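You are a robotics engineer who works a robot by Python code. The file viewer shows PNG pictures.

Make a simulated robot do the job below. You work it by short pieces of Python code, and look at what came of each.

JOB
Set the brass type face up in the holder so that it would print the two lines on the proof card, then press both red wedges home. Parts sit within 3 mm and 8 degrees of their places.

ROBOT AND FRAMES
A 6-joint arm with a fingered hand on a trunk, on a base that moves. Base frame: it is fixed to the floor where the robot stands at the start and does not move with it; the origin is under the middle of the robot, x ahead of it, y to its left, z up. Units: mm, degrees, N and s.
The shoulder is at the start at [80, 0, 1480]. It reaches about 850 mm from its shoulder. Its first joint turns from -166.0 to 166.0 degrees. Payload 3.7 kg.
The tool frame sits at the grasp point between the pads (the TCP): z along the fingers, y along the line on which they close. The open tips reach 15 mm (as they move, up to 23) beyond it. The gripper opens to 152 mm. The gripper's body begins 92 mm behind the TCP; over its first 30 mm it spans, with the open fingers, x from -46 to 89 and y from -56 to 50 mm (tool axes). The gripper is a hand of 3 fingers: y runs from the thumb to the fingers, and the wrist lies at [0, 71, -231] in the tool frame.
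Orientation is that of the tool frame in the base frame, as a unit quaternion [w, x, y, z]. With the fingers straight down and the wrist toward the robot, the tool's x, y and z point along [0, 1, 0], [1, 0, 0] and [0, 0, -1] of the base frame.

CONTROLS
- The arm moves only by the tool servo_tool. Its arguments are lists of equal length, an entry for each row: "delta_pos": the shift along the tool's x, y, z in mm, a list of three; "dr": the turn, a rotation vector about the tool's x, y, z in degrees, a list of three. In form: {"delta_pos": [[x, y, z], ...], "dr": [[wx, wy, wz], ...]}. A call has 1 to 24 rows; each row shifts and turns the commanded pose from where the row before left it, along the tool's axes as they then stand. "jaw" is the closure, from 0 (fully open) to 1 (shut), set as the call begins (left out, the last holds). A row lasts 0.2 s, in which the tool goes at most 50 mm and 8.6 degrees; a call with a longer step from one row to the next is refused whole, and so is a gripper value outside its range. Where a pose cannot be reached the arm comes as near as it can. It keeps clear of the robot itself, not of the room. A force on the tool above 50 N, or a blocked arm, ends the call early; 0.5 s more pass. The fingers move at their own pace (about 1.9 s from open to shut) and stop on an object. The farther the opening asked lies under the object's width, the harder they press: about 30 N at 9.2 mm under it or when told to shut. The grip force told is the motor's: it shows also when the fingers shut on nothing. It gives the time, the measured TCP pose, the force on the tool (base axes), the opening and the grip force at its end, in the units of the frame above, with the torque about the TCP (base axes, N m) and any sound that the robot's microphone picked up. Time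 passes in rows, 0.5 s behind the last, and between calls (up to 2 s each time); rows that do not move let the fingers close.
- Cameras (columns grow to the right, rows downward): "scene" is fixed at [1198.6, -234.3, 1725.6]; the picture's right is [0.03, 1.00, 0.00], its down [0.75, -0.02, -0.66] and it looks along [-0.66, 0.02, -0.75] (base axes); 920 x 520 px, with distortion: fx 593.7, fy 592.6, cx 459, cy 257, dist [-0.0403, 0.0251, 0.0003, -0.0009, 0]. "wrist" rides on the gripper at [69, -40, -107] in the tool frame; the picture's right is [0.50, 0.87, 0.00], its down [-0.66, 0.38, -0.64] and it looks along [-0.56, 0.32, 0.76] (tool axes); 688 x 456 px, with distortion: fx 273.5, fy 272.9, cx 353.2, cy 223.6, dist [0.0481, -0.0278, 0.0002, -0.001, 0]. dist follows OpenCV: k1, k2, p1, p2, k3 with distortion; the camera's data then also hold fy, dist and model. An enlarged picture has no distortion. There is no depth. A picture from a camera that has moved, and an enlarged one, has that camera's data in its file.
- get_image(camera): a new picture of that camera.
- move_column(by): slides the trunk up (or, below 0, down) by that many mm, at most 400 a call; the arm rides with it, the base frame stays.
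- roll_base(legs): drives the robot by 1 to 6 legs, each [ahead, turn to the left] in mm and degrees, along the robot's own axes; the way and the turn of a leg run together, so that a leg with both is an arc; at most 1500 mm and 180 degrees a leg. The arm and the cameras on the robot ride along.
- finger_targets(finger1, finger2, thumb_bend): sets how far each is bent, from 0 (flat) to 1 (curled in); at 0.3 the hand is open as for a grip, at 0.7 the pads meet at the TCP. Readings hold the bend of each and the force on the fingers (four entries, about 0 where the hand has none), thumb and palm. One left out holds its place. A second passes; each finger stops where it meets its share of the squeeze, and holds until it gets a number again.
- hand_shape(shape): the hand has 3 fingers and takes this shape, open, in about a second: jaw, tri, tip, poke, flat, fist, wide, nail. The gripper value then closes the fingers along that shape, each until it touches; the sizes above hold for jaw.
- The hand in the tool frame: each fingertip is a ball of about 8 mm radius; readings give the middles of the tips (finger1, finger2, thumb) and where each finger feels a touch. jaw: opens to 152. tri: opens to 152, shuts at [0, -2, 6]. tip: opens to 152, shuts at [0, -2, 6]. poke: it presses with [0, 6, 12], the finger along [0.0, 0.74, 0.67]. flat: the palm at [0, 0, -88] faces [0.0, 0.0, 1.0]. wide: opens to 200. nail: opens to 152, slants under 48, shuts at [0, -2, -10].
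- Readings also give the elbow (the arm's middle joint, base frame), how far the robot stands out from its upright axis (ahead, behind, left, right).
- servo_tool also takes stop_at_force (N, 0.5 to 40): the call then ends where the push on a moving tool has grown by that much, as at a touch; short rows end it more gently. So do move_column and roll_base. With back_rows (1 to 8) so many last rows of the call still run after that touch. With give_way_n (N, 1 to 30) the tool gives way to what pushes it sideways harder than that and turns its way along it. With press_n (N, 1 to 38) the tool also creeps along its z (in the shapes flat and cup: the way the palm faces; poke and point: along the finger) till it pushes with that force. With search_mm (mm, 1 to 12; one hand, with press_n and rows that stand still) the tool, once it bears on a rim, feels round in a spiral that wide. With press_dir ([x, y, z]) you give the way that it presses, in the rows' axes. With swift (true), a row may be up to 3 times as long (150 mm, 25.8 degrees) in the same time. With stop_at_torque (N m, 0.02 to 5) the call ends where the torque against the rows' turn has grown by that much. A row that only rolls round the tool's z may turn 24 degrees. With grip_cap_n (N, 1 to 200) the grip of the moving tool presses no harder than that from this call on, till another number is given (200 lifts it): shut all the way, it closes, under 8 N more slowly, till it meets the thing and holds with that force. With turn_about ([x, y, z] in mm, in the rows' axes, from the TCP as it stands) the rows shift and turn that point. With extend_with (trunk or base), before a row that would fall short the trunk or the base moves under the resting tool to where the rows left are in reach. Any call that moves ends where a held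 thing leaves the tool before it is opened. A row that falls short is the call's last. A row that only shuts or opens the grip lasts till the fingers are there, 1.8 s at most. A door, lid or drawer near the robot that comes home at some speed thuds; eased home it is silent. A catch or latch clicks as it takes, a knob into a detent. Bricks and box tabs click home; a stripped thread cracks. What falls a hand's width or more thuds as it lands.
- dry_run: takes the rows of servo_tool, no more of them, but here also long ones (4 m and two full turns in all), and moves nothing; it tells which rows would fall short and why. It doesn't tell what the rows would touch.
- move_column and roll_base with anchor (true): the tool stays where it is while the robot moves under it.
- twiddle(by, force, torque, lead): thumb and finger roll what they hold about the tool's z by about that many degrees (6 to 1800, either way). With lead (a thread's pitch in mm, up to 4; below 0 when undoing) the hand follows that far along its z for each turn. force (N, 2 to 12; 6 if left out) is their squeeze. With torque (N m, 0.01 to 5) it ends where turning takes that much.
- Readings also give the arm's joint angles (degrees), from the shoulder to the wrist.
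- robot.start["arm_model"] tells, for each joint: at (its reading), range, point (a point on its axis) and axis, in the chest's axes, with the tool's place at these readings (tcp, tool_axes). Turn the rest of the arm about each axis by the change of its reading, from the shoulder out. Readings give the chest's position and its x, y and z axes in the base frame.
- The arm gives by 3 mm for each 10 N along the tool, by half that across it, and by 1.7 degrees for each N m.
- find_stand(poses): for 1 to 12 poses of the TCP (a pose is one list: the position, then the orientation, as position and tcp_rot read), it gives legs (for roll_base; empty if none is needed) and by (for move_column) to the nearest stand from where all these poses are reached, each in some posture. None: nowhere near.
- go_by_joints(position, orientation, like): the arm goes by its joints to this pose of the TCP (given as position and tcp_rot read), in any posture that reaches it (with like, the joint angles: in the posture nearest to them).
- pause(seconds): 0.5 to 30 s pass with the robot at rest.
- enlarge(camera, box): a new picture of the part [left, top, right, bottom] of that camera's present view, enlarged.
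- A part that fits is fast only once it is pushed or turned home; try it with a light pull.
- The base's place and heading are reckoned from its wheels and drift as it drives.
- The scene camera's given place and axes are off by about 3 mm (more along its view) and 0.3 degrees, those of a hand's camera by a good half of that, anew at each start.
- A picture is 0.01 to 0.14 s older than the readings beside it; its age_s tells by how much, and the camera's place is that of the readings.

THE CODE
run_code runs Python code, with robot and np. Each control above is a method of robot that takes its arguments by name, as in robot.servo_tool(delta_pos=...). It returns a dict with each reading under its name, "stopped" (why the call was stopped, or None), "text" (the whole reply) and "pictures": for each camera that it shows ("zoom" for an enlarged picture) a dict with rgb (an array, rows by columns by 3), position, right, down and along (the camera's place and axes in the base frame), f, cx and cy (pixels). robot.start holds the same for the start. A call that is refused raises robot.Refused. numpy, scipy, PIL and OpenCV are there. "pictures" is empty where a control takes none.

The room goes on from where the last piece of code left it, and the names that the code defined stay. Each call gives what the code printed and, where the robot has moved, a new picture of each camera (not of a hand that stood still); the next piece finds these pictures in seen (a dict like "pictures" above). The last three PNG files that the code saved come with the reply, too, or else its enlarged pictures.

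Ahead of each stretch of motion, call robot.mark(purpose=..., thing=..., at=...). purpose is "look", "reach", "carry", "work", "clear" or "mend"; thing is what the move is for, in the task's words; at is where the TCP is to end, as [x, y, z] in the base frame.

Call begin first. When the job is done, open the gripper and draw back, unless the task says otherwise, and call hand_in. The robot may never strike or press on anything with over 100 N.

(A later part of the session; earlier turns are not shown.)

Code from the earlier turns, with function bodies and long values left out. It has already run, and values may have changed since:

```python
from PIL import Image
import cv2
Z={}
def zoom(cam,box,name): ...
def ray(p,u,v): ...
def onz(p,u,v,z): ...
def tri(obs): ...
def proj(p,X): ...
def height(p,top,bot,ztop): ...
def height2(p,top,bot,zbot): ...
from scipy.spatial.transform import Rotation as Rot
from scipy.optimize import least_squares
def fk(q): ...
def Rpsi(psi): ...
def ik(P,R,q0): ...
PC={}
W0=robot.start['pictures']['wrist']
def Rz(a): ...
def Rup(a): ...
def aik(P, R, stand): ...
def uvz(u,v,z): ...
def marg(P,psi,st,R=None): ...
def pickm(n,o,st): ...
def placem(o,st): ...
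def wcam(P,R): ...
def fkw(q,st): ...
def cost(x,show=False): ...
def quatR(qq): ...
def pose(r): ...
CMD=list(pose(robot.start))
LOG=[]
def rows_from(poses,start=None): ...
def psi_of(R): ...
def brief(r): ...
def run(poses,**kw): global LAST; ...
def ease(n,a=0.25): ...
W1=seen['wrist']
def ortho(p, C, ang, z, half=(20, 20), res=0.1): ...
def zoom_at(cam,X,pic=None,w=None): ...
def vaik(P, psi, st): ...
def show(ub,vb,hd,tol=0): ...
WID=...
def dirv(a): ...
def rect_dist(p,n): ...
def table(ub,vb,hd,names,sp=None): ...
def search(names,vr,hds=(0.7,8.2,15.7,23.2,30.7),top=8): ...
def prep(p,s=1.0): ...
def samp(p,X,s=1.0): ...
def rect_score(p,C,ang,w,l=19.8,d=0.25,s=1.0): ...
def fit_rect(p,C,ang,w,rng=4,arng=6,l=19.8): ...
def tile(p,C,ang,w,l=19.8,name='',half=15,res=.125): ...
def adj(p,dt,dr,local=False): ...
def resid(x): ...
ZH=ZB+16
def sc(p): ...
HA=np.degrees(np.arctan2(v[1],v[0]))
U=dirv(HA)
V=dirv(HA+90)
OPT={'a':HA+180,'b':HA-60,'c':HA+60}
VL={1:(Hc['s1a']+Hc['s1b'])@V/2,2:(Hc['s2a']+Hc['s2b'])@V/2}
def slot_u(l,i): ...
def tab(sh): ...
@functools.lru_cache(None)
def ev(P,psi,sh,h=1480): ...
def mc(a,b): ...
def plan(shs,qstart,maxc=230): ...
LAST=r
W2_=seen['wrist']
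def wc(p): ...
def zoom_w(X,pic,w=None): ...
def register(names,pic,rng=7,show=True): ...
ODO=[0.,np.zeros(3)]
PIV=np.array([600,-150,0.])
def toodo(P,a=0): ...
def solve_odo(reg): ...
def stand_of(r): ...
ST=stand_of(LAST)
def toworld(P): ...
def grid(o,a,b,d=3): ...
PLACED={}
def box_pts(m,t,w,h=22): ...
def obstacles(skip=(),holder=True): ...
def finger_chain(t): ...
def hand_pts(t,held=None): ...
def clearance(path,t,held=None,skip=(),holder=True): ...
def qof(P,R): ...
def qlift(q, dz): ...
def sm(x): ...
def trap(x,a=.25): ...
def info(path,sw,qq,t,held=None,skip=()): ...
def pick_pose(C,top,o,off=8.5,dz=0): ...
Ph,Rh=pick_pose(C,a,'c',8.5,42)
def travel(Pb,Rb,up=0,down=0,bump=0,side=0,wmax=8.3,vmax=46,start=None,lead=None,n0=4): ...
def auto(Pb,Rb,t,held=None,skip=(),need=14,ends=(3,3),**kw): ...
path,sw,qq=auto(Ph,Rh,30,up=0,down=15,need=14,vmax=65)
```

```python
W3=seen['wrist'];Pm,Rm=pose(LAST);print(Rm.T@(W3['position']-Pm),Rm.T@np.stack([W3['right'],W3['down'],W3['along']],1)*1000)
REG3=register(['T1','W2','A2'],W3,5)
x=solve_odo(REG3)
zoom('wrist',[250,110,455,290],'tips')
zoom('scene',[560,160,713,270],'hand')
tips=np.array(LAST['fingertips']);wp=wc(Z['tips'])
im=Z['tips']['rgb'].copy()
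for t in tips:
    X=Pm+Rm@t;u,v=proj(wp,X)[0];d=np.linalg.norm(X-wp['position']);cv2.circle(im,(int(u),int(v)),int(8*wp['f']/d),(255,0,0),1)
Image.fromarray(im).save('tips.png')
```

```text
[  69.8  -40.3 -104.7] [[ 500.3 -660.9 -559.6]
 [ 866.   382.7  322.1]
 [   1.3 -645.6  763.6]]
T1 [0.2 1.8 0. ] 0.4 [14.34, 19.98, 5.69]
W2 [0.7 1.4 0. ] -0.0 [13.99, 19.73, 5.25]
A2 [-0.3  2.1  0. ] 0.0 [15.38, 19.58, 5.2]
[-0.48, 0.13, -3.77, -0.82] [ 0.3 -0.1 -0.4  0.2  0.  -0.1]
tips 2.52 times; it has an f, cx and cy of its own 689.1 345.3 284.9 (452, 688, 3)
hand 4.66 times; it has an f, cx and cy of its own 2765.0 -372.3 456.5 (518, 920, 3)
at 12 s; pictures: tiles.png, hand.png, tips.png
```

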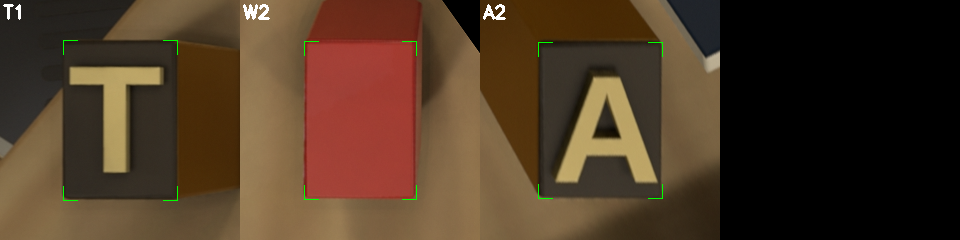

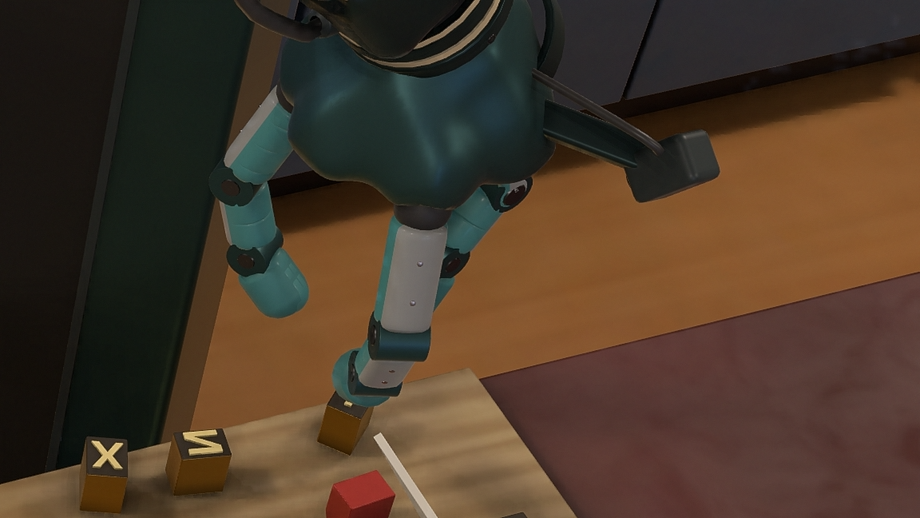

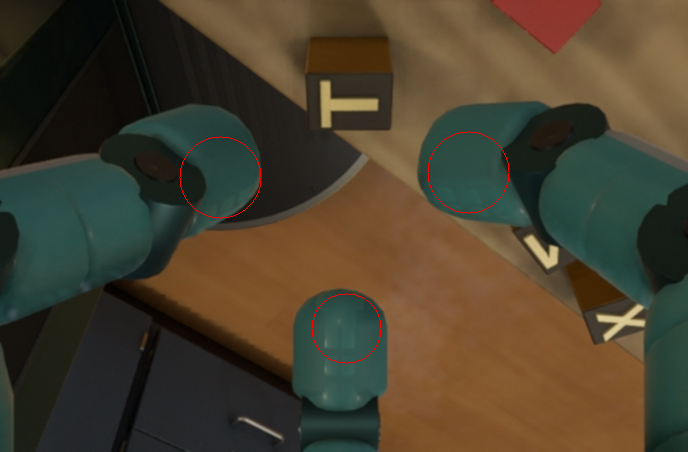

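```python
CAMS=[(pose(r)[1].T@(w['position']-pose(r)[0])) for r,w in ((robot.start,W0),(LOG[0],W1),(LOG[1],W2_),(LAST,W3))];print(np.mean(CAMS,0))
CAMP=np.array([69.0,-39.8,-106.4])
a30=np.radians(30);ca,sa=np.cos(np.radians(40.1)),np.sin(np.radians(40.1))
rt=np.array([.5,np.cos(a30),0]);al=np.array([-np.cos(a30)*sa,.5*sa,ca]);CAMR=np.stack([rt,np.cross(al,rt),al],1);print(CAMR.round(3).tolist())
WCT=np.array([1.0,.2,-1.0]);WCR=np.array([-.05,-.05,-.05])
def wc(p): return adj(p,WCT,WCR,True)
def tool_of(w):
    M=np.stack([w['right'],w['down'],w['along']],1);u,_,vt=np.linalg.svd(M@CAMR.T);R=u@vt;return np.array(w['position'])-R@CAMP,R
def wpic(): return robot.get_image(camera='wrist')['pictures']['wrist']
def sync(w=None):
    w=w or wpic();P,R=tool_of(w);print('cam-tool',P.round(2).tolist(),'vs cmd',(P-CMD[0]).round(2).tolist(),np.degrees(Rot.from_matrix(R@CMD[1].T).as_rotvec()).round(2).tolist());return w,P,R
def rel(Pn,Rn,P,R):
    # commanded pose that brings the true pose (P,R) to (Pn,Rn)
    return CMD[0]+(Pn-P),Rn@R.T@CMD[1]
def line(Pb,Rb,fr,start=None):
    Pa,Ra=start or CMD;rv=Rot.from_matrix(Rb@Ra.T).as_rotvec();out=[]
    for f in fr:
        fx,fz=(f,f) if np.ndim(f)==0 else f
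        out.append((Pa+(Pb-Pa)*[fx,fx,fz],Rot.from_rotvec(rv*fx).as_matrix()@Ra))
    return out
w,P,R=sync()
ZTn=913.2
C,a=toodo(*PC['T1']);C[2]=ZTn
z=zoom_w(C,w);f=fit_rect(z,C,a,WID['T1'],3,2,20);print(f)
Pg,Rg=pick_pose(f[0],f[1],'c',10.5,6.2-4)
Pc,Rc=rel(Pg,Rg,P,R);print(Pg,Pc-CMD[0],qof(Pc,Rc))
robot.mark(purpose='reach',thing='brass type T',at=Pg.round().tolist())
r=run(line(Pc,Rc,[(.6,.2),(1,.55),(1,.85),(1,1)]))
w,P,R=sync();print(P-Pg)
z=zoom_w(f[0],w,150);f2=fit_rect(z,f[0],f[1],WID['T1'],2,2,20);print(f2,R.T@(f2[0]-P));Image.fromarray(z['rgb']).save('tips.png')
```

```text
[  68.5  -39.  -106.1]
[[0.5, -0.662, -0.558], [0.866, 0.382, 0.322], [0.0, -0.644, 0.765]]
cam-tool [463.09, 60.1, 955.95] vs cmd [-0.96, 1.4, -0.05] [-0.14, -0.01, 0.16]
(array([469.7,  66.6, 913.2]), np.float64(146.33428562876307), np.float64(14.39965645767237), np.float64(20.07592636580715), np.float64(5.698072810471948))
[463.9  57.9 915.4] [  0.8  -2.2 -40.6] [ -43.2   -6.2    0.   106.    40.8 -104.1   88.4]
t 13.3 P [465.2  58.9 915.4] err [ 0.3  2.4 -0. ] rot err [-0.0, -0.1, 0.17] psi -63.7 F [-0.1, 0.1, 0.3] w 36.5 g 0.2 q [-42.9, -6.0, 0.0, 105.8, 40.9, -104.4, 87.9] stop None
cam-tool [465.89, 58.38, 916.56] vs cmd [1.02, 1.88, 1.11] [0.29, -0.08, 0.21]
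[2.  0.5 1.2]
(array([470.4,  66.3, 913.2]), np.float64(147.21307147196055), np.float64(14.574085555329004), np.float64(19.987556289550604), np.float64(5.376539393725411)) [ 7.6 -5.1  3.4]
at 13 s; pictures: scene, wrist, tips.png
```

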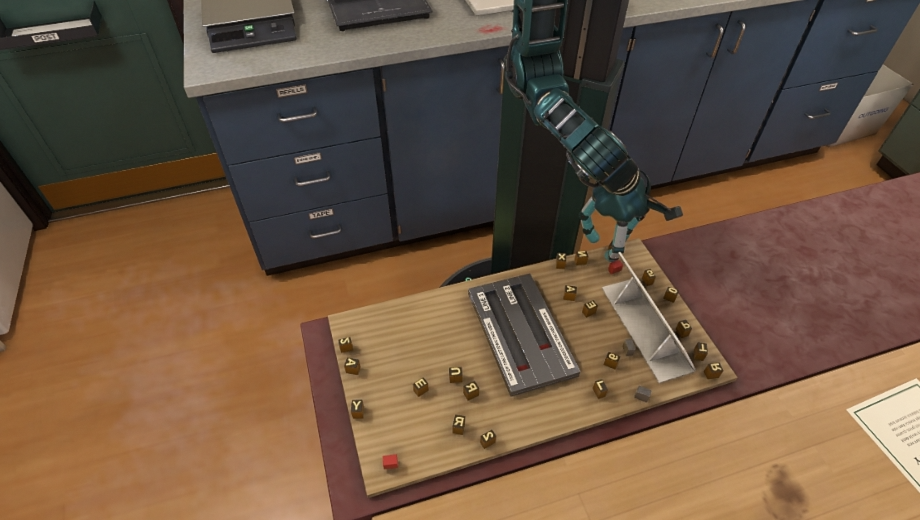

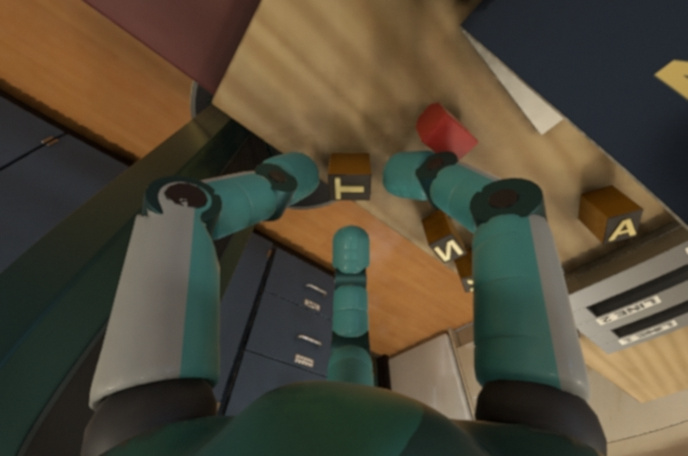

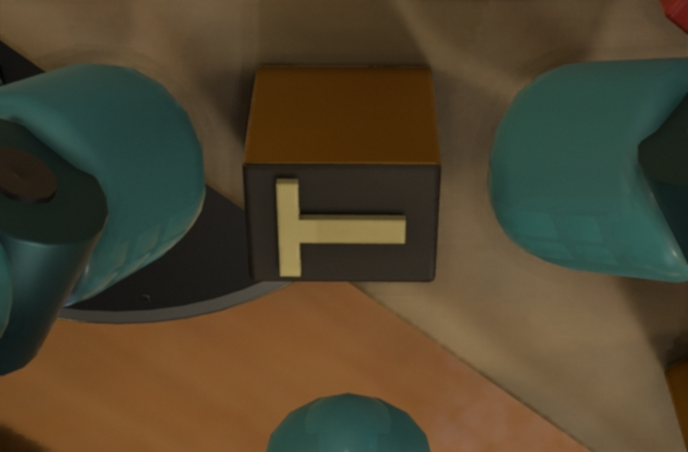

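```python
Pc=CMD[0]+[0,0,-1.0]
r=run([(Pc,CMD[1]),(Pc,CMD[1]),(Pc,CMD[1])],jaw=1.0,grip_cap_n=15);print(r['text'])
w,P,R=sync()
z=zoom_w(f2[0],w,150);f3=fit_rect(z,f2[0],f2[1],WID['T1'],3,6,20);print(f3,R.T@(f3[0]-P));Image.fromarray(z['rgb']).save('tips.png')
```

```text
t 14.4 P [463.2  58.9 914.6] err [-1.7  2.4  0.2] rot err [-0.0, -0.1, 0.17] psi -63.7 F [-0.3, 0.2, -0.5] w 19.0 g 0.1 q [-43.0, -6.0, 0.0, 105.5, 40.9, -104.1, 87.8] stop None
time: 14.4
position: [463.2, 58.9, 914.6]
tcp_rot: [-0.001, 0.974, 0.228, 0.001]
force: [-0.3, 0.2, -0.5]
mean force: [0.13, 0.07, 0.19]
wrist_torque: [0.0, -0.02, -0.03]
gripper_width: 19.0
finger_force: 0.1
shape: jaw
bend: [0.63, 0.67, 0.65]
finger forces: [0.5, 0.0, 0.1, 0.0, 0.6, 0.1]
fingertips: [[18.4, 10.3, 6.3], [-12.8, 7.2, 6.0], [0.0, -18.8, 7.5]]
touch: [[14.9, 4.3, 5.9], -, [3.9, -13.7, 7.0]]
joint angles: [-43.0, -6.0, 0.0, 105.5, 40.9, -104.1, 87.8]
elbow: [240.9, -77.0, 1140.7]
joints allow a turn about the tool's z of: [80.0, -20.0]
trunk travel left (down, up): [-840.0, 0.0]
robot x, y, heading: [171.7, -37.8, -27.4]
stands out: [334.0, 268.0, 332.0, 304.0]
chest position: [171.6, -41.1, 1479.6]
chest axes: [[0.8877, -0.4605, 0.0], [0.4605, 0.8877, 0.0], [0.0, 0.0, 1.0]]
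cam-tool [465.15, 58.72, 915.27] vs cmd [0.28, 2.22, 0.82] [0.2, -0.06, 0.2]
(array([470.3,  65. , 913.2]), np.float64(148.0559438282972), np.float64(14.495787964073973), np.float64(19.79628962390518), np.float64(5.6842345121499)) [ 7.4 -3.4  2.1]
at 14 s; pictures: scene, wrist, tips.png
```

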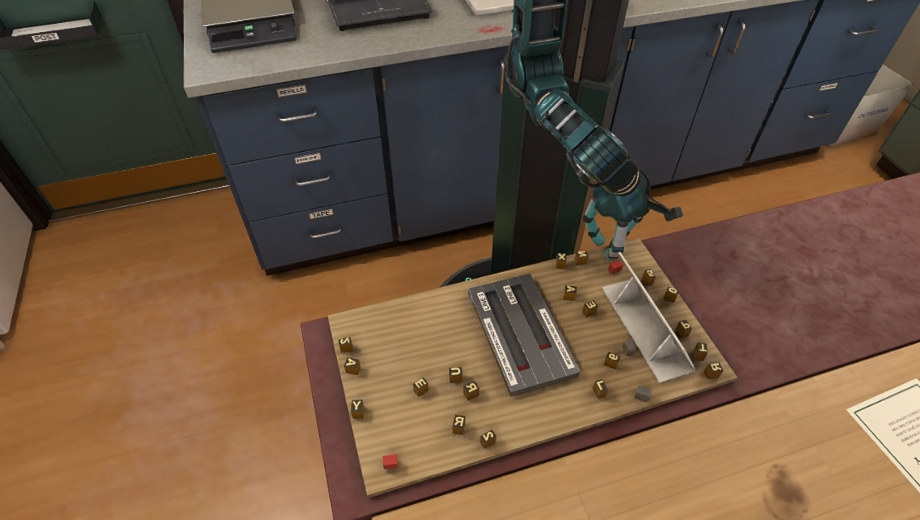

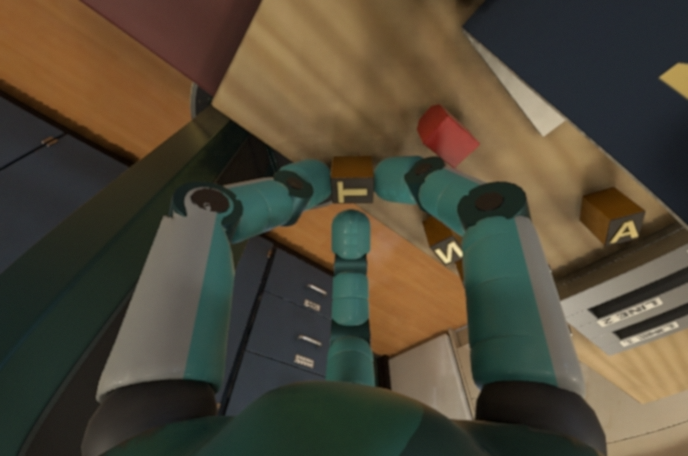

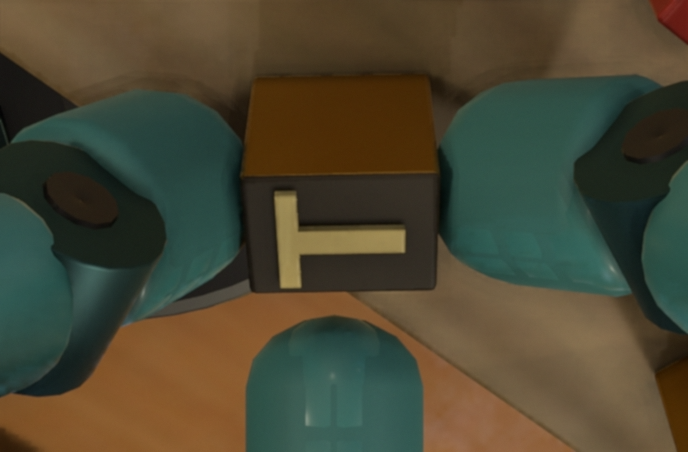

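```python
r=robot.pause(seconds=0.5);LAST=r;LOG.append(r);print(r['text'])
w,P,R=sync()
z=zoom_w(f2[0],w,150);f3=fit_rect(z,f2[0],f2[1],WID['T1'],3,6,20);print(f3,R.T@(f3[0]-P));Image.fromarray(z['rgb']).save('tips.png')
```

```text
time: 14.9
position: [463.1, 59.0, 914.5]
tcp_rot: [-0.001, 0.974, 0.228, 0.001]
force: [-0.5, -0.3, -0.1]
mean force: [-0.27, 0.59, -0.14]
wrist_torque: [0.02, -0.01, 0.04]
gripper_width: 14.6
finger_force: 10.5
shape: jaw
bend: [0.63, 0.7, 0.65]
finger forces: [0.8, 0.1, 0.0, 0.0, 0.8, 0.0]
fingertips: [[18.6, 11.0, 6.3], [-6.2, 2.8, 5.1], [0.0, -18.8, 7.5]]
touch: [[15.5, 4.4, 6.4], -, [3.8, -13.3, 7.4]]
joint angles: [-43.0, -6.0, 0.0, 105.5, 40.9, -104.1, 87.8]
elbow: [240.9, -77.0, 1140.7]
trunk travel left (down, up): [-840.0, 0.0]
robot x, y, heading: [171.7, -37.8, -27.4]
stands out: [334.0, 268.0, 332.0, 304.0]
chest position: [171.6, -41.0, 1479.7]
chest axes: [[0.8877, -0.4604, 0.0], [0.4604, 0.8877, 0.0], [0.0, 0.0, 1.0]]
cam-tool [465.13, 58.72, 915.19] vs cmd [0.26, 2.21, 0.74] [0.2, -0.04, 0.2]
(array([470.3,  65. , 913.2]), np.float64(148.2697211880097), np.float64(14.521904913361464), np.float64(19.772695426846425), np.float64(5.383001540312344)) [ 7.4 -3.3  2. ]
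at 15 s; pictures: scene, wrist, tips.png
```

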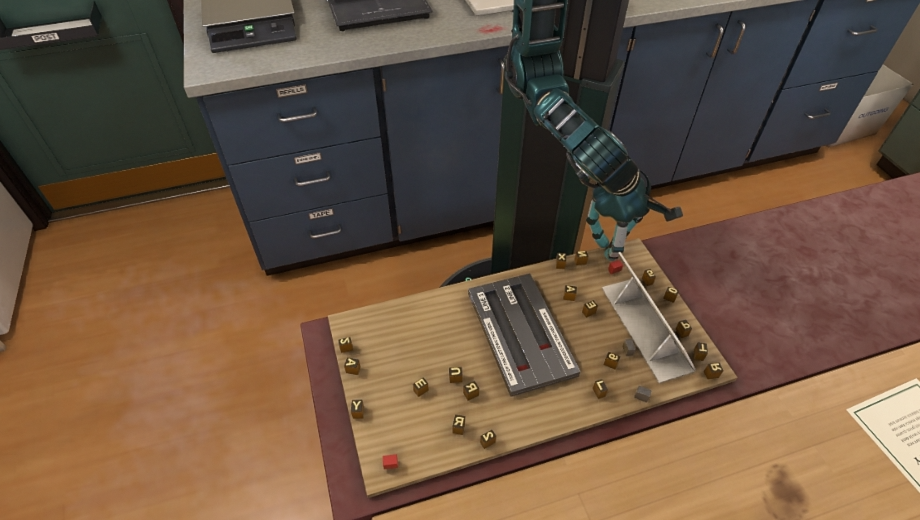

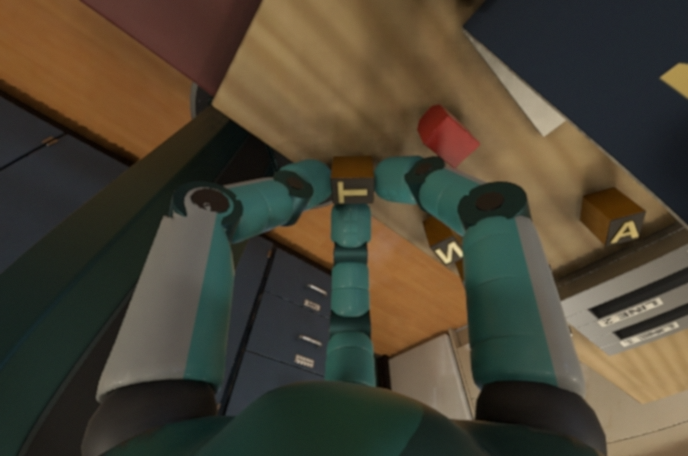

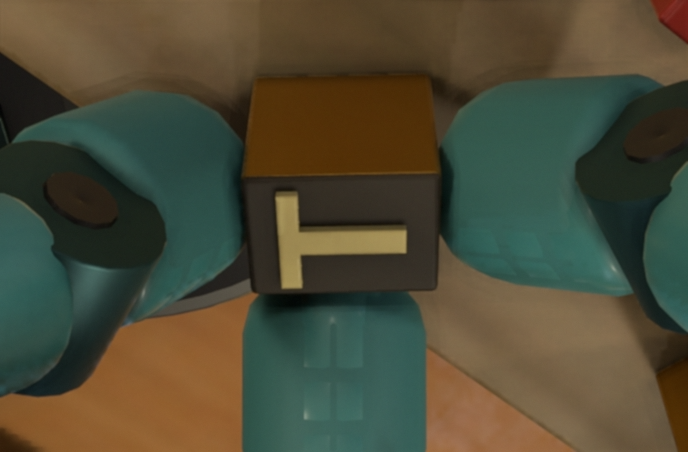

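```python
r=robot.pause(seconds=0.5);LAST=r;LOG.append(r);print(r['text'])
w,P,R=sync()
z=zoom_w(f2[0],w,150);f3=fit_rect(z,f2[0],f2[1],WID['T1'],3,6,20);print(f3,R.T@(f3[0]-P));Image.fromarray(z['rgb']).save('tips.png')
```

```text
time: 15.4
position: [463.2, 58.9, 914.3]
tcp_rot: [-0.001, 0.974, 0.228, 0.001]
force: [-0.5, -0.3, 0.0]
mean force: [-0.09, -0.08, -0.32]
wrist_torque: [0.0, 0.03, 0.0]
gripper_width: 15.3
finger_force: 9.9
shape: jaw
bend: [0.64, 0.73, 0.65]
finger forces: [11.5, 7.8, 0.0, 0.1, 11.3, 0.1]
fingertips: [[17.2, 10.2, 5.3], [-2.3, 0.4, 3.3], [-0.5, -15.9, 5.9]]
touch: [[14.4, 4.6, 5.3], [2.8, -2.4, 4.6], [2.8, -10.9, 6.0]]
joint angles: [-43.0, -6.0, 0.0, 105.5, 40.9, -104.0, 87.8]
elbow: [240.9, -77.0, 1140.7]
trunk travel left (down, up): [-840.0, 0.0]
robot x, y, heading: [171.8, -37.8, -27.4]
stands out: [334.0, 268.0, 332.0, 304.0]
chest position: [171.7, -41.0, 1479.6]
chest axes: [[0.8877, -0.4604, 0.0], [0.4604, 0.8877, -0.0001], [0.0, 0.0, 1.0]]
cam-tool [465.21, 58.7, 915.0] vs cmd [0.34, 2.19, 0.55] [0.19, -0.04, 0.2]
(array([472.1,  66.5, 913.2]), np.float64(148.02193110465473), np.float64(14.330254704361986), np.float64(19.961451986194213), np.float64(4.079922311243992)) [ 9.6 -4.   1.9]
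at 15 s; pictures: scene, wrist, tips.png
```

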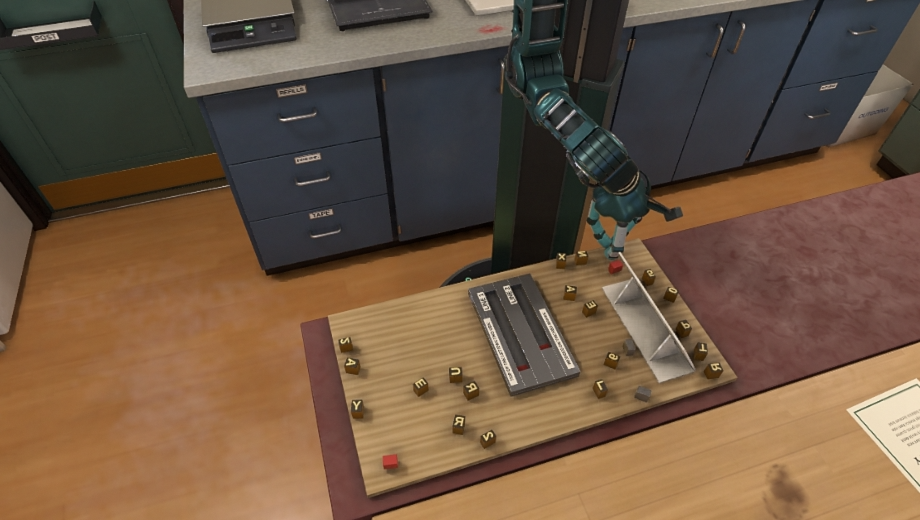

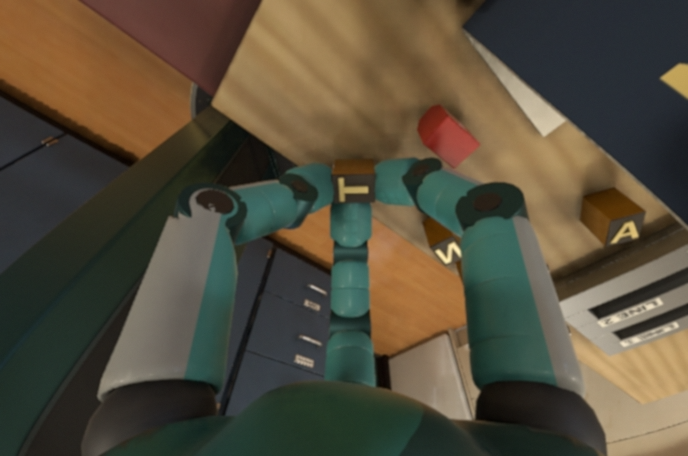

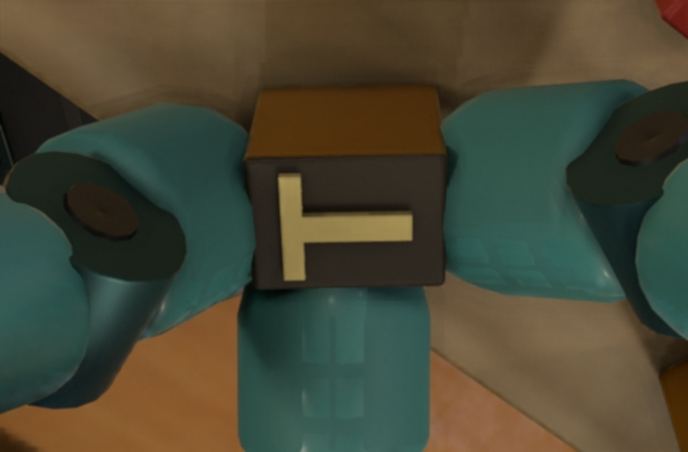

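```python
def boxedges(w,l=20.,h=22.):
    # piece frame: x = letter's top, y = x turned left, z up; origin in the middle of the top face
    a,b=l/2,w/2;E=[]
    F={'t':[0,0,1],'b':[0,0,-1],'px':[1,0,0],'nx':[-1,0,0],'py':[0,1,0],'ny':[0,-1,0]}
    for z,fz in((0,'t'),(-h,'b')):
        E+=[([a,-b,z],[a,b,z],fz,'px'),([-a,-b,z],[-a,b,z],fz,'nx'),([-a,b,z],[a,b,z],fz,'py'),([-a,-b,z],[a,-b,z],fz,'ny')]
    for sx,fx in((1,'px'),(-1,'nx')):
        for sy,fy in((1,'py'),(-1,'ny')): E.append(([sx*a,sy*b,0],[sx*a,sy*b,-h],fx,fy))
    return [(np.array(p,float),np.array(q,float),np.array(F[f],float),np.array(F[g],float)) for p,q,f,g in E]
def teal(c): return (c[...,1]>c[...,0]+6)
def gsample(p,uv,s=1.0):
    g=prep(p,s);sh=uv.shape[:-1];uv=uv.reshape(1,-1,2).astype(np.float32)
    return cv2.remap(g,uv[...,0],uv[...,1],cv2.INTER_LINEAR,borderMode=cv2.BORDER_REPLICATE).reshape(sh+(3,))
def edge_meas(p,X,D,rng,inward=None,thr=2.0):
    uv=proj(p,X);t=proj(p,X+D*.1)-uv;t/=np.linalg.norm(t,axis=1)[:,None];n=np.stack([-t[:,1],t[:,0]],1)
    s=np.arange(-rng,rng+.01,.5)
    prof=np.mean([gsample(p,uv[:,None]+s[None,:,None]*n[:,None]+k*t[:,None]) for k in(-2,0,2)],0)
    g=np.linalg.norm(prof[:,2:]-prof[:,:-2],axis=-1);s=s[1:-1]
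    k=(np.minimum(g,9)*np.exp(-(s/rng)**2*.9)+g*.02).argmax(1);i=np.arange(len(k))
    for _ in range(4):
        k=np.clip(k,1,len(s)-2);k=k+np.where(g[i,k+1]>g[i,k],1,np.where(g[i,k-1]>g[i,k],-1,0))
    k=np.clip(k,1,len(s)-2);a,b,c=g[i,k-1],g[i,k],g[i,k+1];off=s[k]+.25*np.clip((a-c)/(a-2*b+c-1e-6),-1,1)
    Hh,Ww=p['rgb'].shape[:2];ok=(b>thr)&(uv[:,0]>5)&(uv[:,0]<Ww-5)&(uv[:,1]>5)&(uv[:,1]<Hh-5)
    if inward is not None:
        sg=np.sign(((proj(p,inward)-uv)*n).sum(1))[:,None];m=uv+n*off[:,None]
        ok&=~teal(gsample(p,m+sg*n*4))
        cin=gsample(p,m+sg*n*3);cout=gsample(p,m-sg*n*3)
        gl=lambda c:(c[...,0]>152)&(c[...,1]>138)&(c[...,0]-c[...,2]>26)
        ok&=~gl(cin)
    return uv+n*off[:,None],n,ok
def fit_box(p,C,Rb,w,h=22.,l=20.,rngs=(14,8,4,3),prior=(3,12),taper=False):
    C=np.array(C,float);C0=C.copy();R0_=Rb.copy();E=boxedges(w,l,h)
    for rng in rngs:
        X=[];D=[];cam=Rb.T@(p['position']-C)
        for a,b,f,g in E:
            v=cam-(a+b)/2;v/=np.linalg.norm(v)
            if max(v@f,v@g)<.08: continue
            if taper and a[2]<0 and b[2]<0: continue
            for t in np.linspace(.1,.55 if (taper and a[2]!=b[2]) else .9,14): X.append(a+(b-a)*t);D.append((b-a)/np.linalg.norm(b-a))
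        X=np.array(X);D=np.array(D)
        m,n,ok=edge_meas(p,C+X@Rb.T,D@Rb.T,rng,C+Rb@[0,0,-h/2],1.0)
        def f(x):
            R=Rot.from_rotvec(np.radians(x[3:])).as_matrix()@Rb
            return np.r_[((proj(p,C+x[:3]+X[ok]@R.T)-m[ok])*n[ok]).sum(1),(C+x[:3]-C0)/prior[0],np.degrees(Rot.from_matrix(R@R0_.T).as_rotvec())/prior[1]]
        s=least_squares(f,np.zeros(6),loss='cauchy',f_scale=max(.8,rng/4));C=C+s.x[:3];Rb=Rot.from_rotvec(np.radians(s.x[3:])).as_matrix()@Rb
    res=s.fun[:-6];return C,Rb,(int(ok.sum()),int((abs(res)<1).sum())),m[ok]
def draw_box(im,p,C,Rb,w,h=22.,col=(0,255,0),pts=None):
    cam=Rb.T@(p['position']-C)
    for a,b,f,g in boxedges(w,20,h):
        v=cam-(a+b)/2
        if max(v@f,v@g)<0: continue
        for t0,t1 in((0,.2),(.8,1)):
            uv=proj(p,[C+Rb@(a+(b-a)*t0),C+Rb@(a+(b-a)*t1)])*16;cv2.line(im,tuple(uv[0].round().astype(int).tolist()),tuple(uv[1].round().astype(int).tolist()),col,1,cv2.LINE_AA,4)
    if pts is not None:
        for u,v in pts: im[int(round(v))%im.shape[0],int(round(u))%im.shape[1]]=(255,0,255)
def Rpiece(top): return Rz(np.radians(top))
def lean(Rb): # lean of the piece's up axis toward its own -y (pinch side), toward its x; and its heading
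    a=np.degrees(np.arctan2(Rb[1,0],Rb[0,0]));return np.degrees([Rb[:,2]@dirv(a-90),Rb[:,2]@dirv(a)]).round(1).tolist(),round(a,2)
Ri=Rpiece(f3[1])@Rot.from_rotvec([np.radians(9),0,0]).as_matrix()
C,Rb,q,pts=fit_box(z,f3[0],Ri,WID['T1']);print(C,lean(Rb),q,R.T@(C-P))
im=z['rgb'].copy();draw_box(im,z,C,Rb,WID['T1'],pts=pts);Image.fromarray(im).save('tips.png')
```

```text
[472.2  67.2 915.4] ([9.0, 0.6], np.float64(148.27)) (94, 59) [10.  -4.5 -0.3]
at 15 s; pictures: tips.png
```

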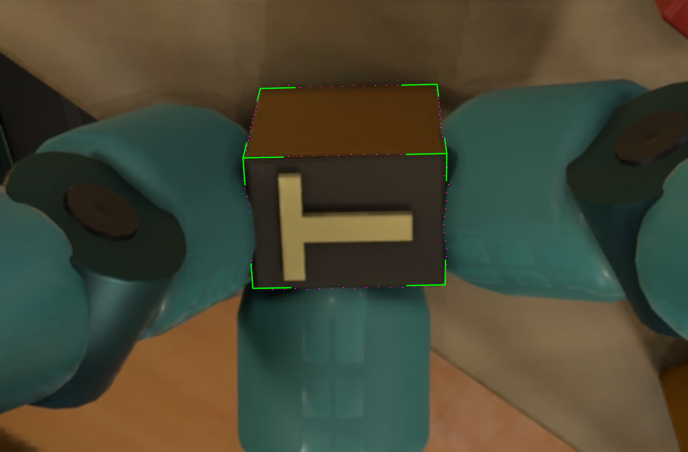

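```python
HELD=dict(n='T1',o='c',C=R.T@(C-P),R=R.T@Rb)
ODO[0]=-0.4;ODO[1]=np.array([.3,-4.0,-0.8])
def finger_chain(t): return [(t,7,9.5),(t+11,-11,11),(t+25,-40,12.5),(40,-92,13)]
def slot_pt(l,u,z): return toodo(uvz(u,VL[l],z))[0]
VL={1:-317.45,2:-269.45};U0=499.2
def place_pose(l,u,zb,held,yaw=None):
    # tool pose (upright) that puts the middle of the piece's foot at slot u, height zb
    R0t=Rpsi(OPT[held['o']]+ODO[0]);top=lean(R0t@held['R'])[1];Rt=Rz(np.radians(HA+ODO[0]-90-top))@R0t
    foot=held['C']+held['R']@[0,0,-held.get('h',22)]
    return slot_pt(l,u,zb)-Rt@foot,Rt
ST=stand_of(LAST)
Ph,Rh=place_pose(1,U0+7.15+6,ZH+7,HELD);print(Ph,psi_of(Rh),qof(Ph,Rh))
path,sw,qq=auto(Ph,Rh,20,held=HELD['C'],skip=('T1',),up=36,down=22,need=10,vmax=60,ends=(3,3));info(path,sw,qq,20,HELD['C'],('T1',));print(np.array([p for p,_ in path]).round().tolist())
```

```text
[ 588.1 -166.4  935.6] 73.82180207300581 [ -24.1   11.4    0.    89.3  -40.8 -106.4  -87.1]
bump,side (12, 0.5) clear 12
rows 22 swift True maxtilt 39 q6min -110.0 q7 89.0 -87.0 q4min 89.0
13W2 21W2 . 22ca 20ca 22ca 18N 20A2 16A2 . . . . . . 20ho 16ho 14ho 17ho 15ho 5ho -1ho
every row is in reach
[[465.0, 57.0, 922.0], [465.0, 57.0, 936.0], [466.0, 55.0, 949.0], [470.0, 50.0, 952.0], [477.0, 41.0, 954.0], [485.0, 28.0, 956.0], [505.0, 9.0, 956.0], [538.0, -21.0, 954.0], [571.0, -51.0, 956.0], [597.0, -74.0, 960.0], [618.0, -89.0, 964.0], [634.0, -96.0, 967.0], [645.0, -102.0, 968.0], [650.0, -106.0, 966.0], [649.0, -111.0, 963.0], [643.0, -118.0, 958.0], [632.0, -128.0, 954.0], [617.0, -141.0, 952.0], [599.0, -156.0, 954.0], [589.0, -165.0, 951.0], [588.0, -167.0, 941.0], [588.0, -166.0, 936.0]]
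at 15 s; pictures: scene, wrist
```

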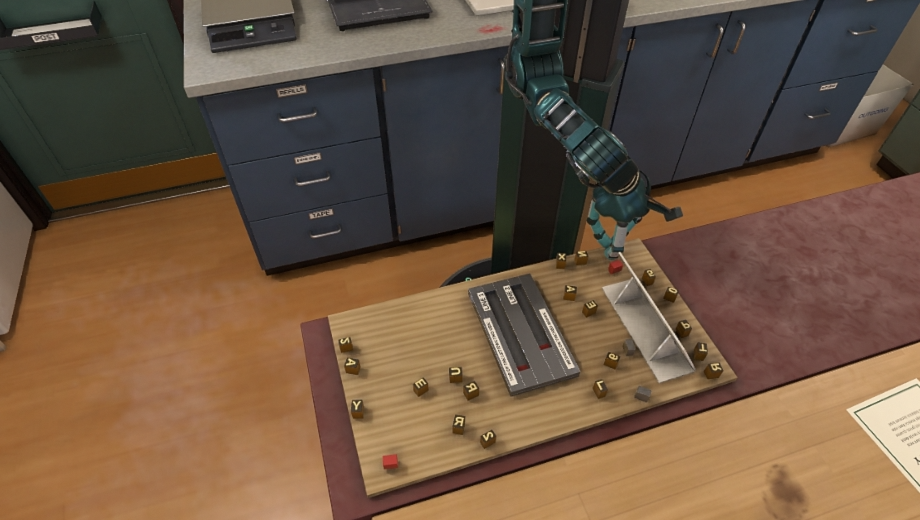

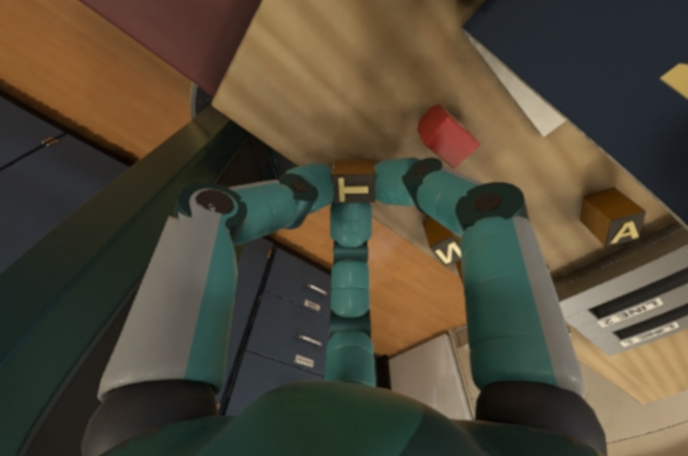

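```python
robot.mark(purpose='carry',thing='brass type T',at=(Ph-[0,0,16]).round().tolist())
r=run(path,swift=sw);print(r['text'])
w,P,R=sync()
z=zoom_w(P+R@HELD['C'],w,150)
C,Rb,q,pts=fit_box(z,P+R@HELD['C'],R@HELD['R'],WID['T1']);print(C,lean(Rb),q,R.T@(C-P))
im=z['rgb'].copy();draw_box(im,z,C,Rb,WID['T1'],pts=pts);Image.fromarray(im).save('tips.png')
```

```text
t 20.3 P [ 587.4 -165.9  935.5] err [-0.7  0.5 -0.1] rot err [0.1, -0.13, -0.03] psi 73.8 F [0.3, 0.9, -1.2] w 15.0 g 14.8 q [-24.2, 11.3, 0.0, 89.5, -40.7, -106.5, -87.0] stop None
time: 20.3
position: [587.4, -165.9, 935.5]
tcp_rot: [0.001, 0.141, 0.99, 0.001]
force: [0.3, 0.9, -1.2]
wrist_torque: [0.0, -0.02, 0.0]
gripper_width: 15.0
finger_force: 14.8
shape: jaw
bend: [0.65, 0.73, 0.65]
finger forces: [14.7, 7.9, 0.0, 0.1, 13.6, 0.0]
fingertips: [[17.2, 10.2, 5.3], [-1.8, 1.0, 3.6], [-0.5, -15.9, 5.9]]
touch: [[13.6, 4.6, 5.0], [3.3, -2.4, 4.3], [3.0, -11.4, 5.1]]
joint angles: [-24.2, 11.3, 0.0, 89.5, -40.7, -106.5, -87.0]
elbow: [338.2, -81.1, 1152.6]
joints allow a turn about the tool's z of: [10.0, -80.0]
trunk travel left (down, up): [-840.0, 0.0]
robot x, y, heading: [171.8, -37.8, -27.4]
stands out: [481.0, 268.0, 304.0, 304.0]
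chest position: [171.7, -40.9, 1479.7]
chest axes: [[0.8877, -0.4604, 0.0], [0.4604, 0.8877, -0.0001], [0.0001, 0.0001, 1.0]]
cam-tool [587.72, -165.9, 934.31] vs cmd [-0.33, 0.46, -1.27] [0.1, -0.13, -0.06]
[ 577.5 -167.4  933.5] ([7.8, 0.5], np.float64(-74.63)) (87, 55) [ 9.4 -4.3  0.8]
at 20 s; pictures: scene, wrist, tips.png
```

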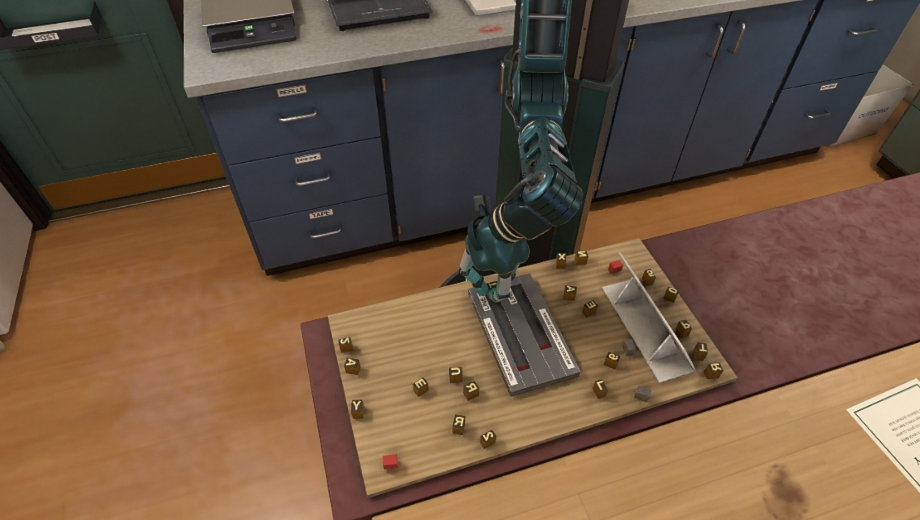

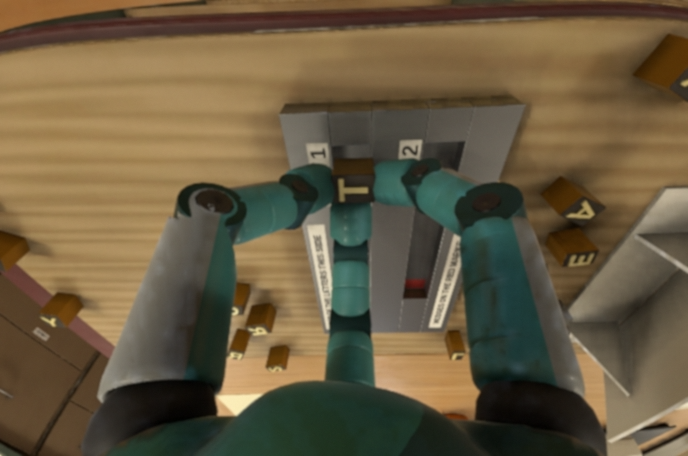

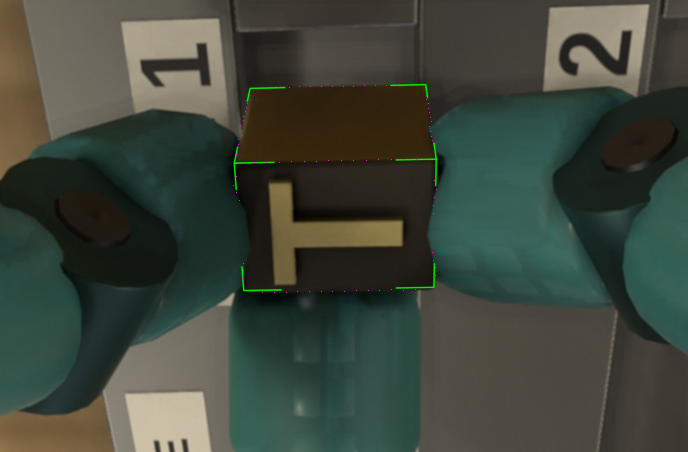

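```python
SEG={}
def rectseg(n,u0,u1,v0,v1):
    SEG[n+'a']=['v',v0,u0,u1];SEG[n+'b']=['v',v1,u0,u1];SEG[n+'c']=['u',u0,v0,v1];SEG[n+'d']=['u',u1,v0,v1]
rectseg('L1',497.2,537.7,-340.4,-329.3);rectseg('L2',497.2,537.7,-292.3,-281.1);rectseg('LT',552.7,682.1,-347.9,-336.8);rectseg('LW',562.5,682.1,-251.8,-240.7)
rectseg('O',482.8,692.1,-351.2,-235.7);rectseg('S1',499.2,662.8,-327.9,-307);rectseg('S2',499.2,637,-279.9,-259)
def segpts(s,step=2.):
    k,c,a,b=s;t=np.arange(a+1.5,b-1.4,step)
    return (np.array([uvz(x,c,ZH) for x in t]),np.tile(U,(len(t),1))) if k=='v' else (np.array([uvz(c,x,ZH) for x in t]),np.tile(V,(len(t),1)))
hs=[sc(Z['h1']),sc(Z['h2'])]
for n,s in SEG.items():
    vals=[]
    for p in hs:
        X,D=segpts(s);m,nn,ok=edge_meas(p,X,D,4,None,1.5)
        vals+=[onz(p,*x,ZH)@(V if s[0]=='v' else U) for x in m[ok]]
    print(n,s[1],round(np.median(vals),2),round(np.std(vals),2),len(vals),end=' | ')
    if n[0]=='L': s[1]=float(np.median(vals))
```

```text
L1a -340.4 -340.46 0.02 19 | L1b -329.3 -329.36 0.02 19 | L1c 497.2 496.83 0.02 5 | L1d 537.7 537.07 0.01 5 | L2a -292.3 -292.39 0.02 19 | L2b -281.1 -281.29 0.02 19 | L2c 497.2 496.71 0.03 5 | L2d 537.7 536.94 0.02 5 | LTa -347.9 -347.85 0.05 94 | LTb -336.8 -336.76 0.04 94 | LTc 552.7 552.04 0.01 5 | LTd 682.1 682.29 0.02 5 | LWa -251.8 -251.72 0.04 89 | LWb -240.7 -240.63 0.03 89 | LWc 562.5 561.79 0.01 5 | LWd 682.1 682.02 0.01 5 | Oa -351.2 -351.42 0.18 134 | Ob -235.7 -235.42 0.12 134 | Oc 482.8 482.21 0.1 57 | Od 692.1 692.46 0.14 57 | S1a -327.9 -327.9 0.07 111 | S1b -307 -307.04 0.1 111 | S1c 499.2 499.45 0.04 9 | S1d 662.8 662.59 0.02 9 | S2a -279.9 -279.87 0.06 98 | S2b -259 -259.02 0.1 94 | S2c 499.2 499.28 0.05 9 | S2d 637 636.76 0.1 18 |
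at 20 s; pictures: none, as the robot has not moved
```

```python
for n,s in SEG.items():
    if n[0]=='L': s[1]+=.2 if s[0]=='u' else -.1
SEG['Oa'][1]=-351.45;SEG['Ob'][1]=-235.45;SEG['Oc'][1]=482.35;SEG['Od'][1]=692.35
SEG['S1a'][1]=-327.9;SEG['S1b'][1]=-307.0;SEG['S2a'][1]=-279.9;SEG['S2b'][1]=-259.0;SEG['S1c'][1]=SEG['S2c'][1]=499.35;SEG['S1d'][1]=662.6;SEG['S2d'][1]=636.8
U0=499.35;UE={1:662.6,2:636.8}
MX=[];MD=[];ML=[]
for n,s in SEG.items():
    X,D=segpts(s,1.5 if (s[0]=='u' or n[0]=='L') else 2);MX.append(X+[0,0,.3*(n[0]=='L')]);MD.append(D);ML+=[n]*len(X)
MX=np.vstack(MX);MD=np.vstack(MD);ML=np.array(ML)
def occluded(cam,X,spheres):
    d=X-cam;L=np.linalg.norm(d,axis=1);d/=L[:,None];v=spheres[:,:3]-cam;t=d@v.T
    dist=np.sqrt(np.maximum((v*v).sum(1)[None]-t*t,0));return ((dist<spheres[:,3])&(t<L[:,None])&(t>0)).any(1)
def tip_radii(r=None): return [np.hypot(t[0],t[1]) for t in (r or LAST)['fingertips']]
def fit_holder(w,P,R,near,held=None,show='holder.png'):
    # returns function world(model)->reckoned, fitted in this picture
    X0=toodo_many(MX);D0=MD@Rz(np.radians(ODO[0])).T;cam=wc(w)['position']
    hp=hand_pts(tip_radii());hp=hp[:-2];sp=np.c_[P+hp[:,:3]@R.T,hp[:,3]+2];sp=np.vstack([sp,np.r_[P+R@[0,0,-135],60]])
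    ex=[]
    if held is not None: ex+=[np.r_[P+R@(held['C']+held['R']@[0,0,-k]),14] for k in(4,11,18)]
    for n in PC:
        m=toodo((PLACED.get(n) or PC[n])[0])[0]
        if held is None or n!=held['n']: ex+=[np.r_[m-[0,0,k],13.5] for k in (3,9)]
    sp=np.vstack([sp,ex]);vis=~occluded(cam,X0,sp)&(np.linalg.norm(X0-near,axis=1)<125)&((X0-cam)@w['along']>40)
    uv=proj(w,X0);vis&=(uv[:,0]>8)&(uv[:,0]<680)&(uv[:,1]>8)&(uv[:,1]<375)
    zs=[];left=vis.copy()
    while left.sum()>12 and len(zs)<5:
        c=uv[left];cnt=[((abs(c[:,0]-x)<80)&(abs(c[:,1]-y)<51)).sum() for x,y in c];x,y=c[int(np.argmax(cnt))]
        x=np.clip(x,86,602);y=np.clip(y,57,399);k=left&(abs(uv[:,0]-x)<80)&(abs(uv[:,1]-y)<51)
        if k.sum()<8: break
        zs.append((wc(robot.enlarge(camera='wrist',box=[int(x-86),int(y-57),int(x+86),int(y+57)])['pictures']['zoom']),k));left&=~k
    def T(x,X): return (X-near)@Rot.from_rotvec(np.radians(x[3:])).as_matrix().T+near+x[:3]
    # coarse search
    best=None;N0=np.cross(D0,[0,0,1.]);lab=np.char.startswith(ML,'L')
    for dx in np.arange(-3,3.1,.5):
        for dy in np.arange(-3,3.1,.5):
            sco=0
            for p,k in zs:
                Xk=X0[k]+[dx,dy,0];g=np.linalg.norm(samp(p,Xk+N0[k]*.5,1.6)-samp(p,Xk-N0[k]*.5,1.6),axis=-1);sco+=np.minimum(g,60).sum()
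            if best is None or sco>best[0]: best=(sco,dx,dy)
    x=np.array([best[1],best[2],0,0,0,0.])
    for rng in (8,5,3,2.5):
        obs=[]
        for p,k in zs:
            m,n,ok=edge_meas(p,T(x,X0[k]),D0[k],rng,None,1.5)
            ok&=~teal(gsample(p,m+n*4))&~teal(gsample(p,m-n*4));obs.append((p,X0[k][ok],m[ok],n[ok],np.where(lab[k][ok],1,.6)))
        f=lambda x:np.concatenate([((proj(p,T(x,X))-m)*n).sum(1)*wt for p,X,m,n,wt in obs]+[x[3:5]/.05,x[:3]/3])
        s=least_squares(f,x,loss='cauchy',f_scale=max(.5,rng/5));x=s.x
    res=s.fun[:-5];print('holder',x.round(2).tolist(),'n',len(res),'inl',int((abs(res)<.7).sum()),'mad',np.median(abs(res)).round(2))
    return (lambda Xw:T(x,toodo_many(np.atleast_2d(Xw)))),x
def toodo_many(X): return (X-PIV)@Rz(np.radians(ODO[0])).T+PIV+ODO[1]
def holder_frame(T):
    o,a,b=T(np.array([uvz(0,0,0),uvz(1,0,0),uvz(0,1,0)]));M=np.stack([a-o,b-o,np.cross(a-o,b-o)],1);return o,M
def draw_holder(im,p,T):
    uv=proj(p,T(MX))
    for (u,v),n in zip(uv,ML):
        if 1<u<im.shape[1]-1 and 1<v<im.shape[0]-1: cv2.circle(im,(int(u*16),int(v*16)),16,(255,60,60),-1,cv2.LINE_AA,4)
T,x=fit_holder(w,P,R,C,HELD)
o,M=holder_frame(T);foot=C+Rb@[0,0,-22]
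print('top uvz',(M.T@(C-o)).round(2).tolist(),'foot',(M.T@(foot-o)).round(2).tolist(),lean(M.T@Rb))
im=z['rgb'].copy();draw_box(im,z,C,Rb,WID['T1']);draw_holder(im,z,T);Image.fromarray(im).resize((1032,678),Image.BICUBIC).save('tips.png')
```

```text
holder [0.97, -0.44, -0.22, -0.01, -0.14, 0.0] n 307 inl 220 mad 0.32
top uvz [508.43, -316.63, 934.52] foot [511.36, -316.42, 912.72] ([7.6, 0.6], np.float64(-90.34))
at 20 s; pictures: tips.png
```

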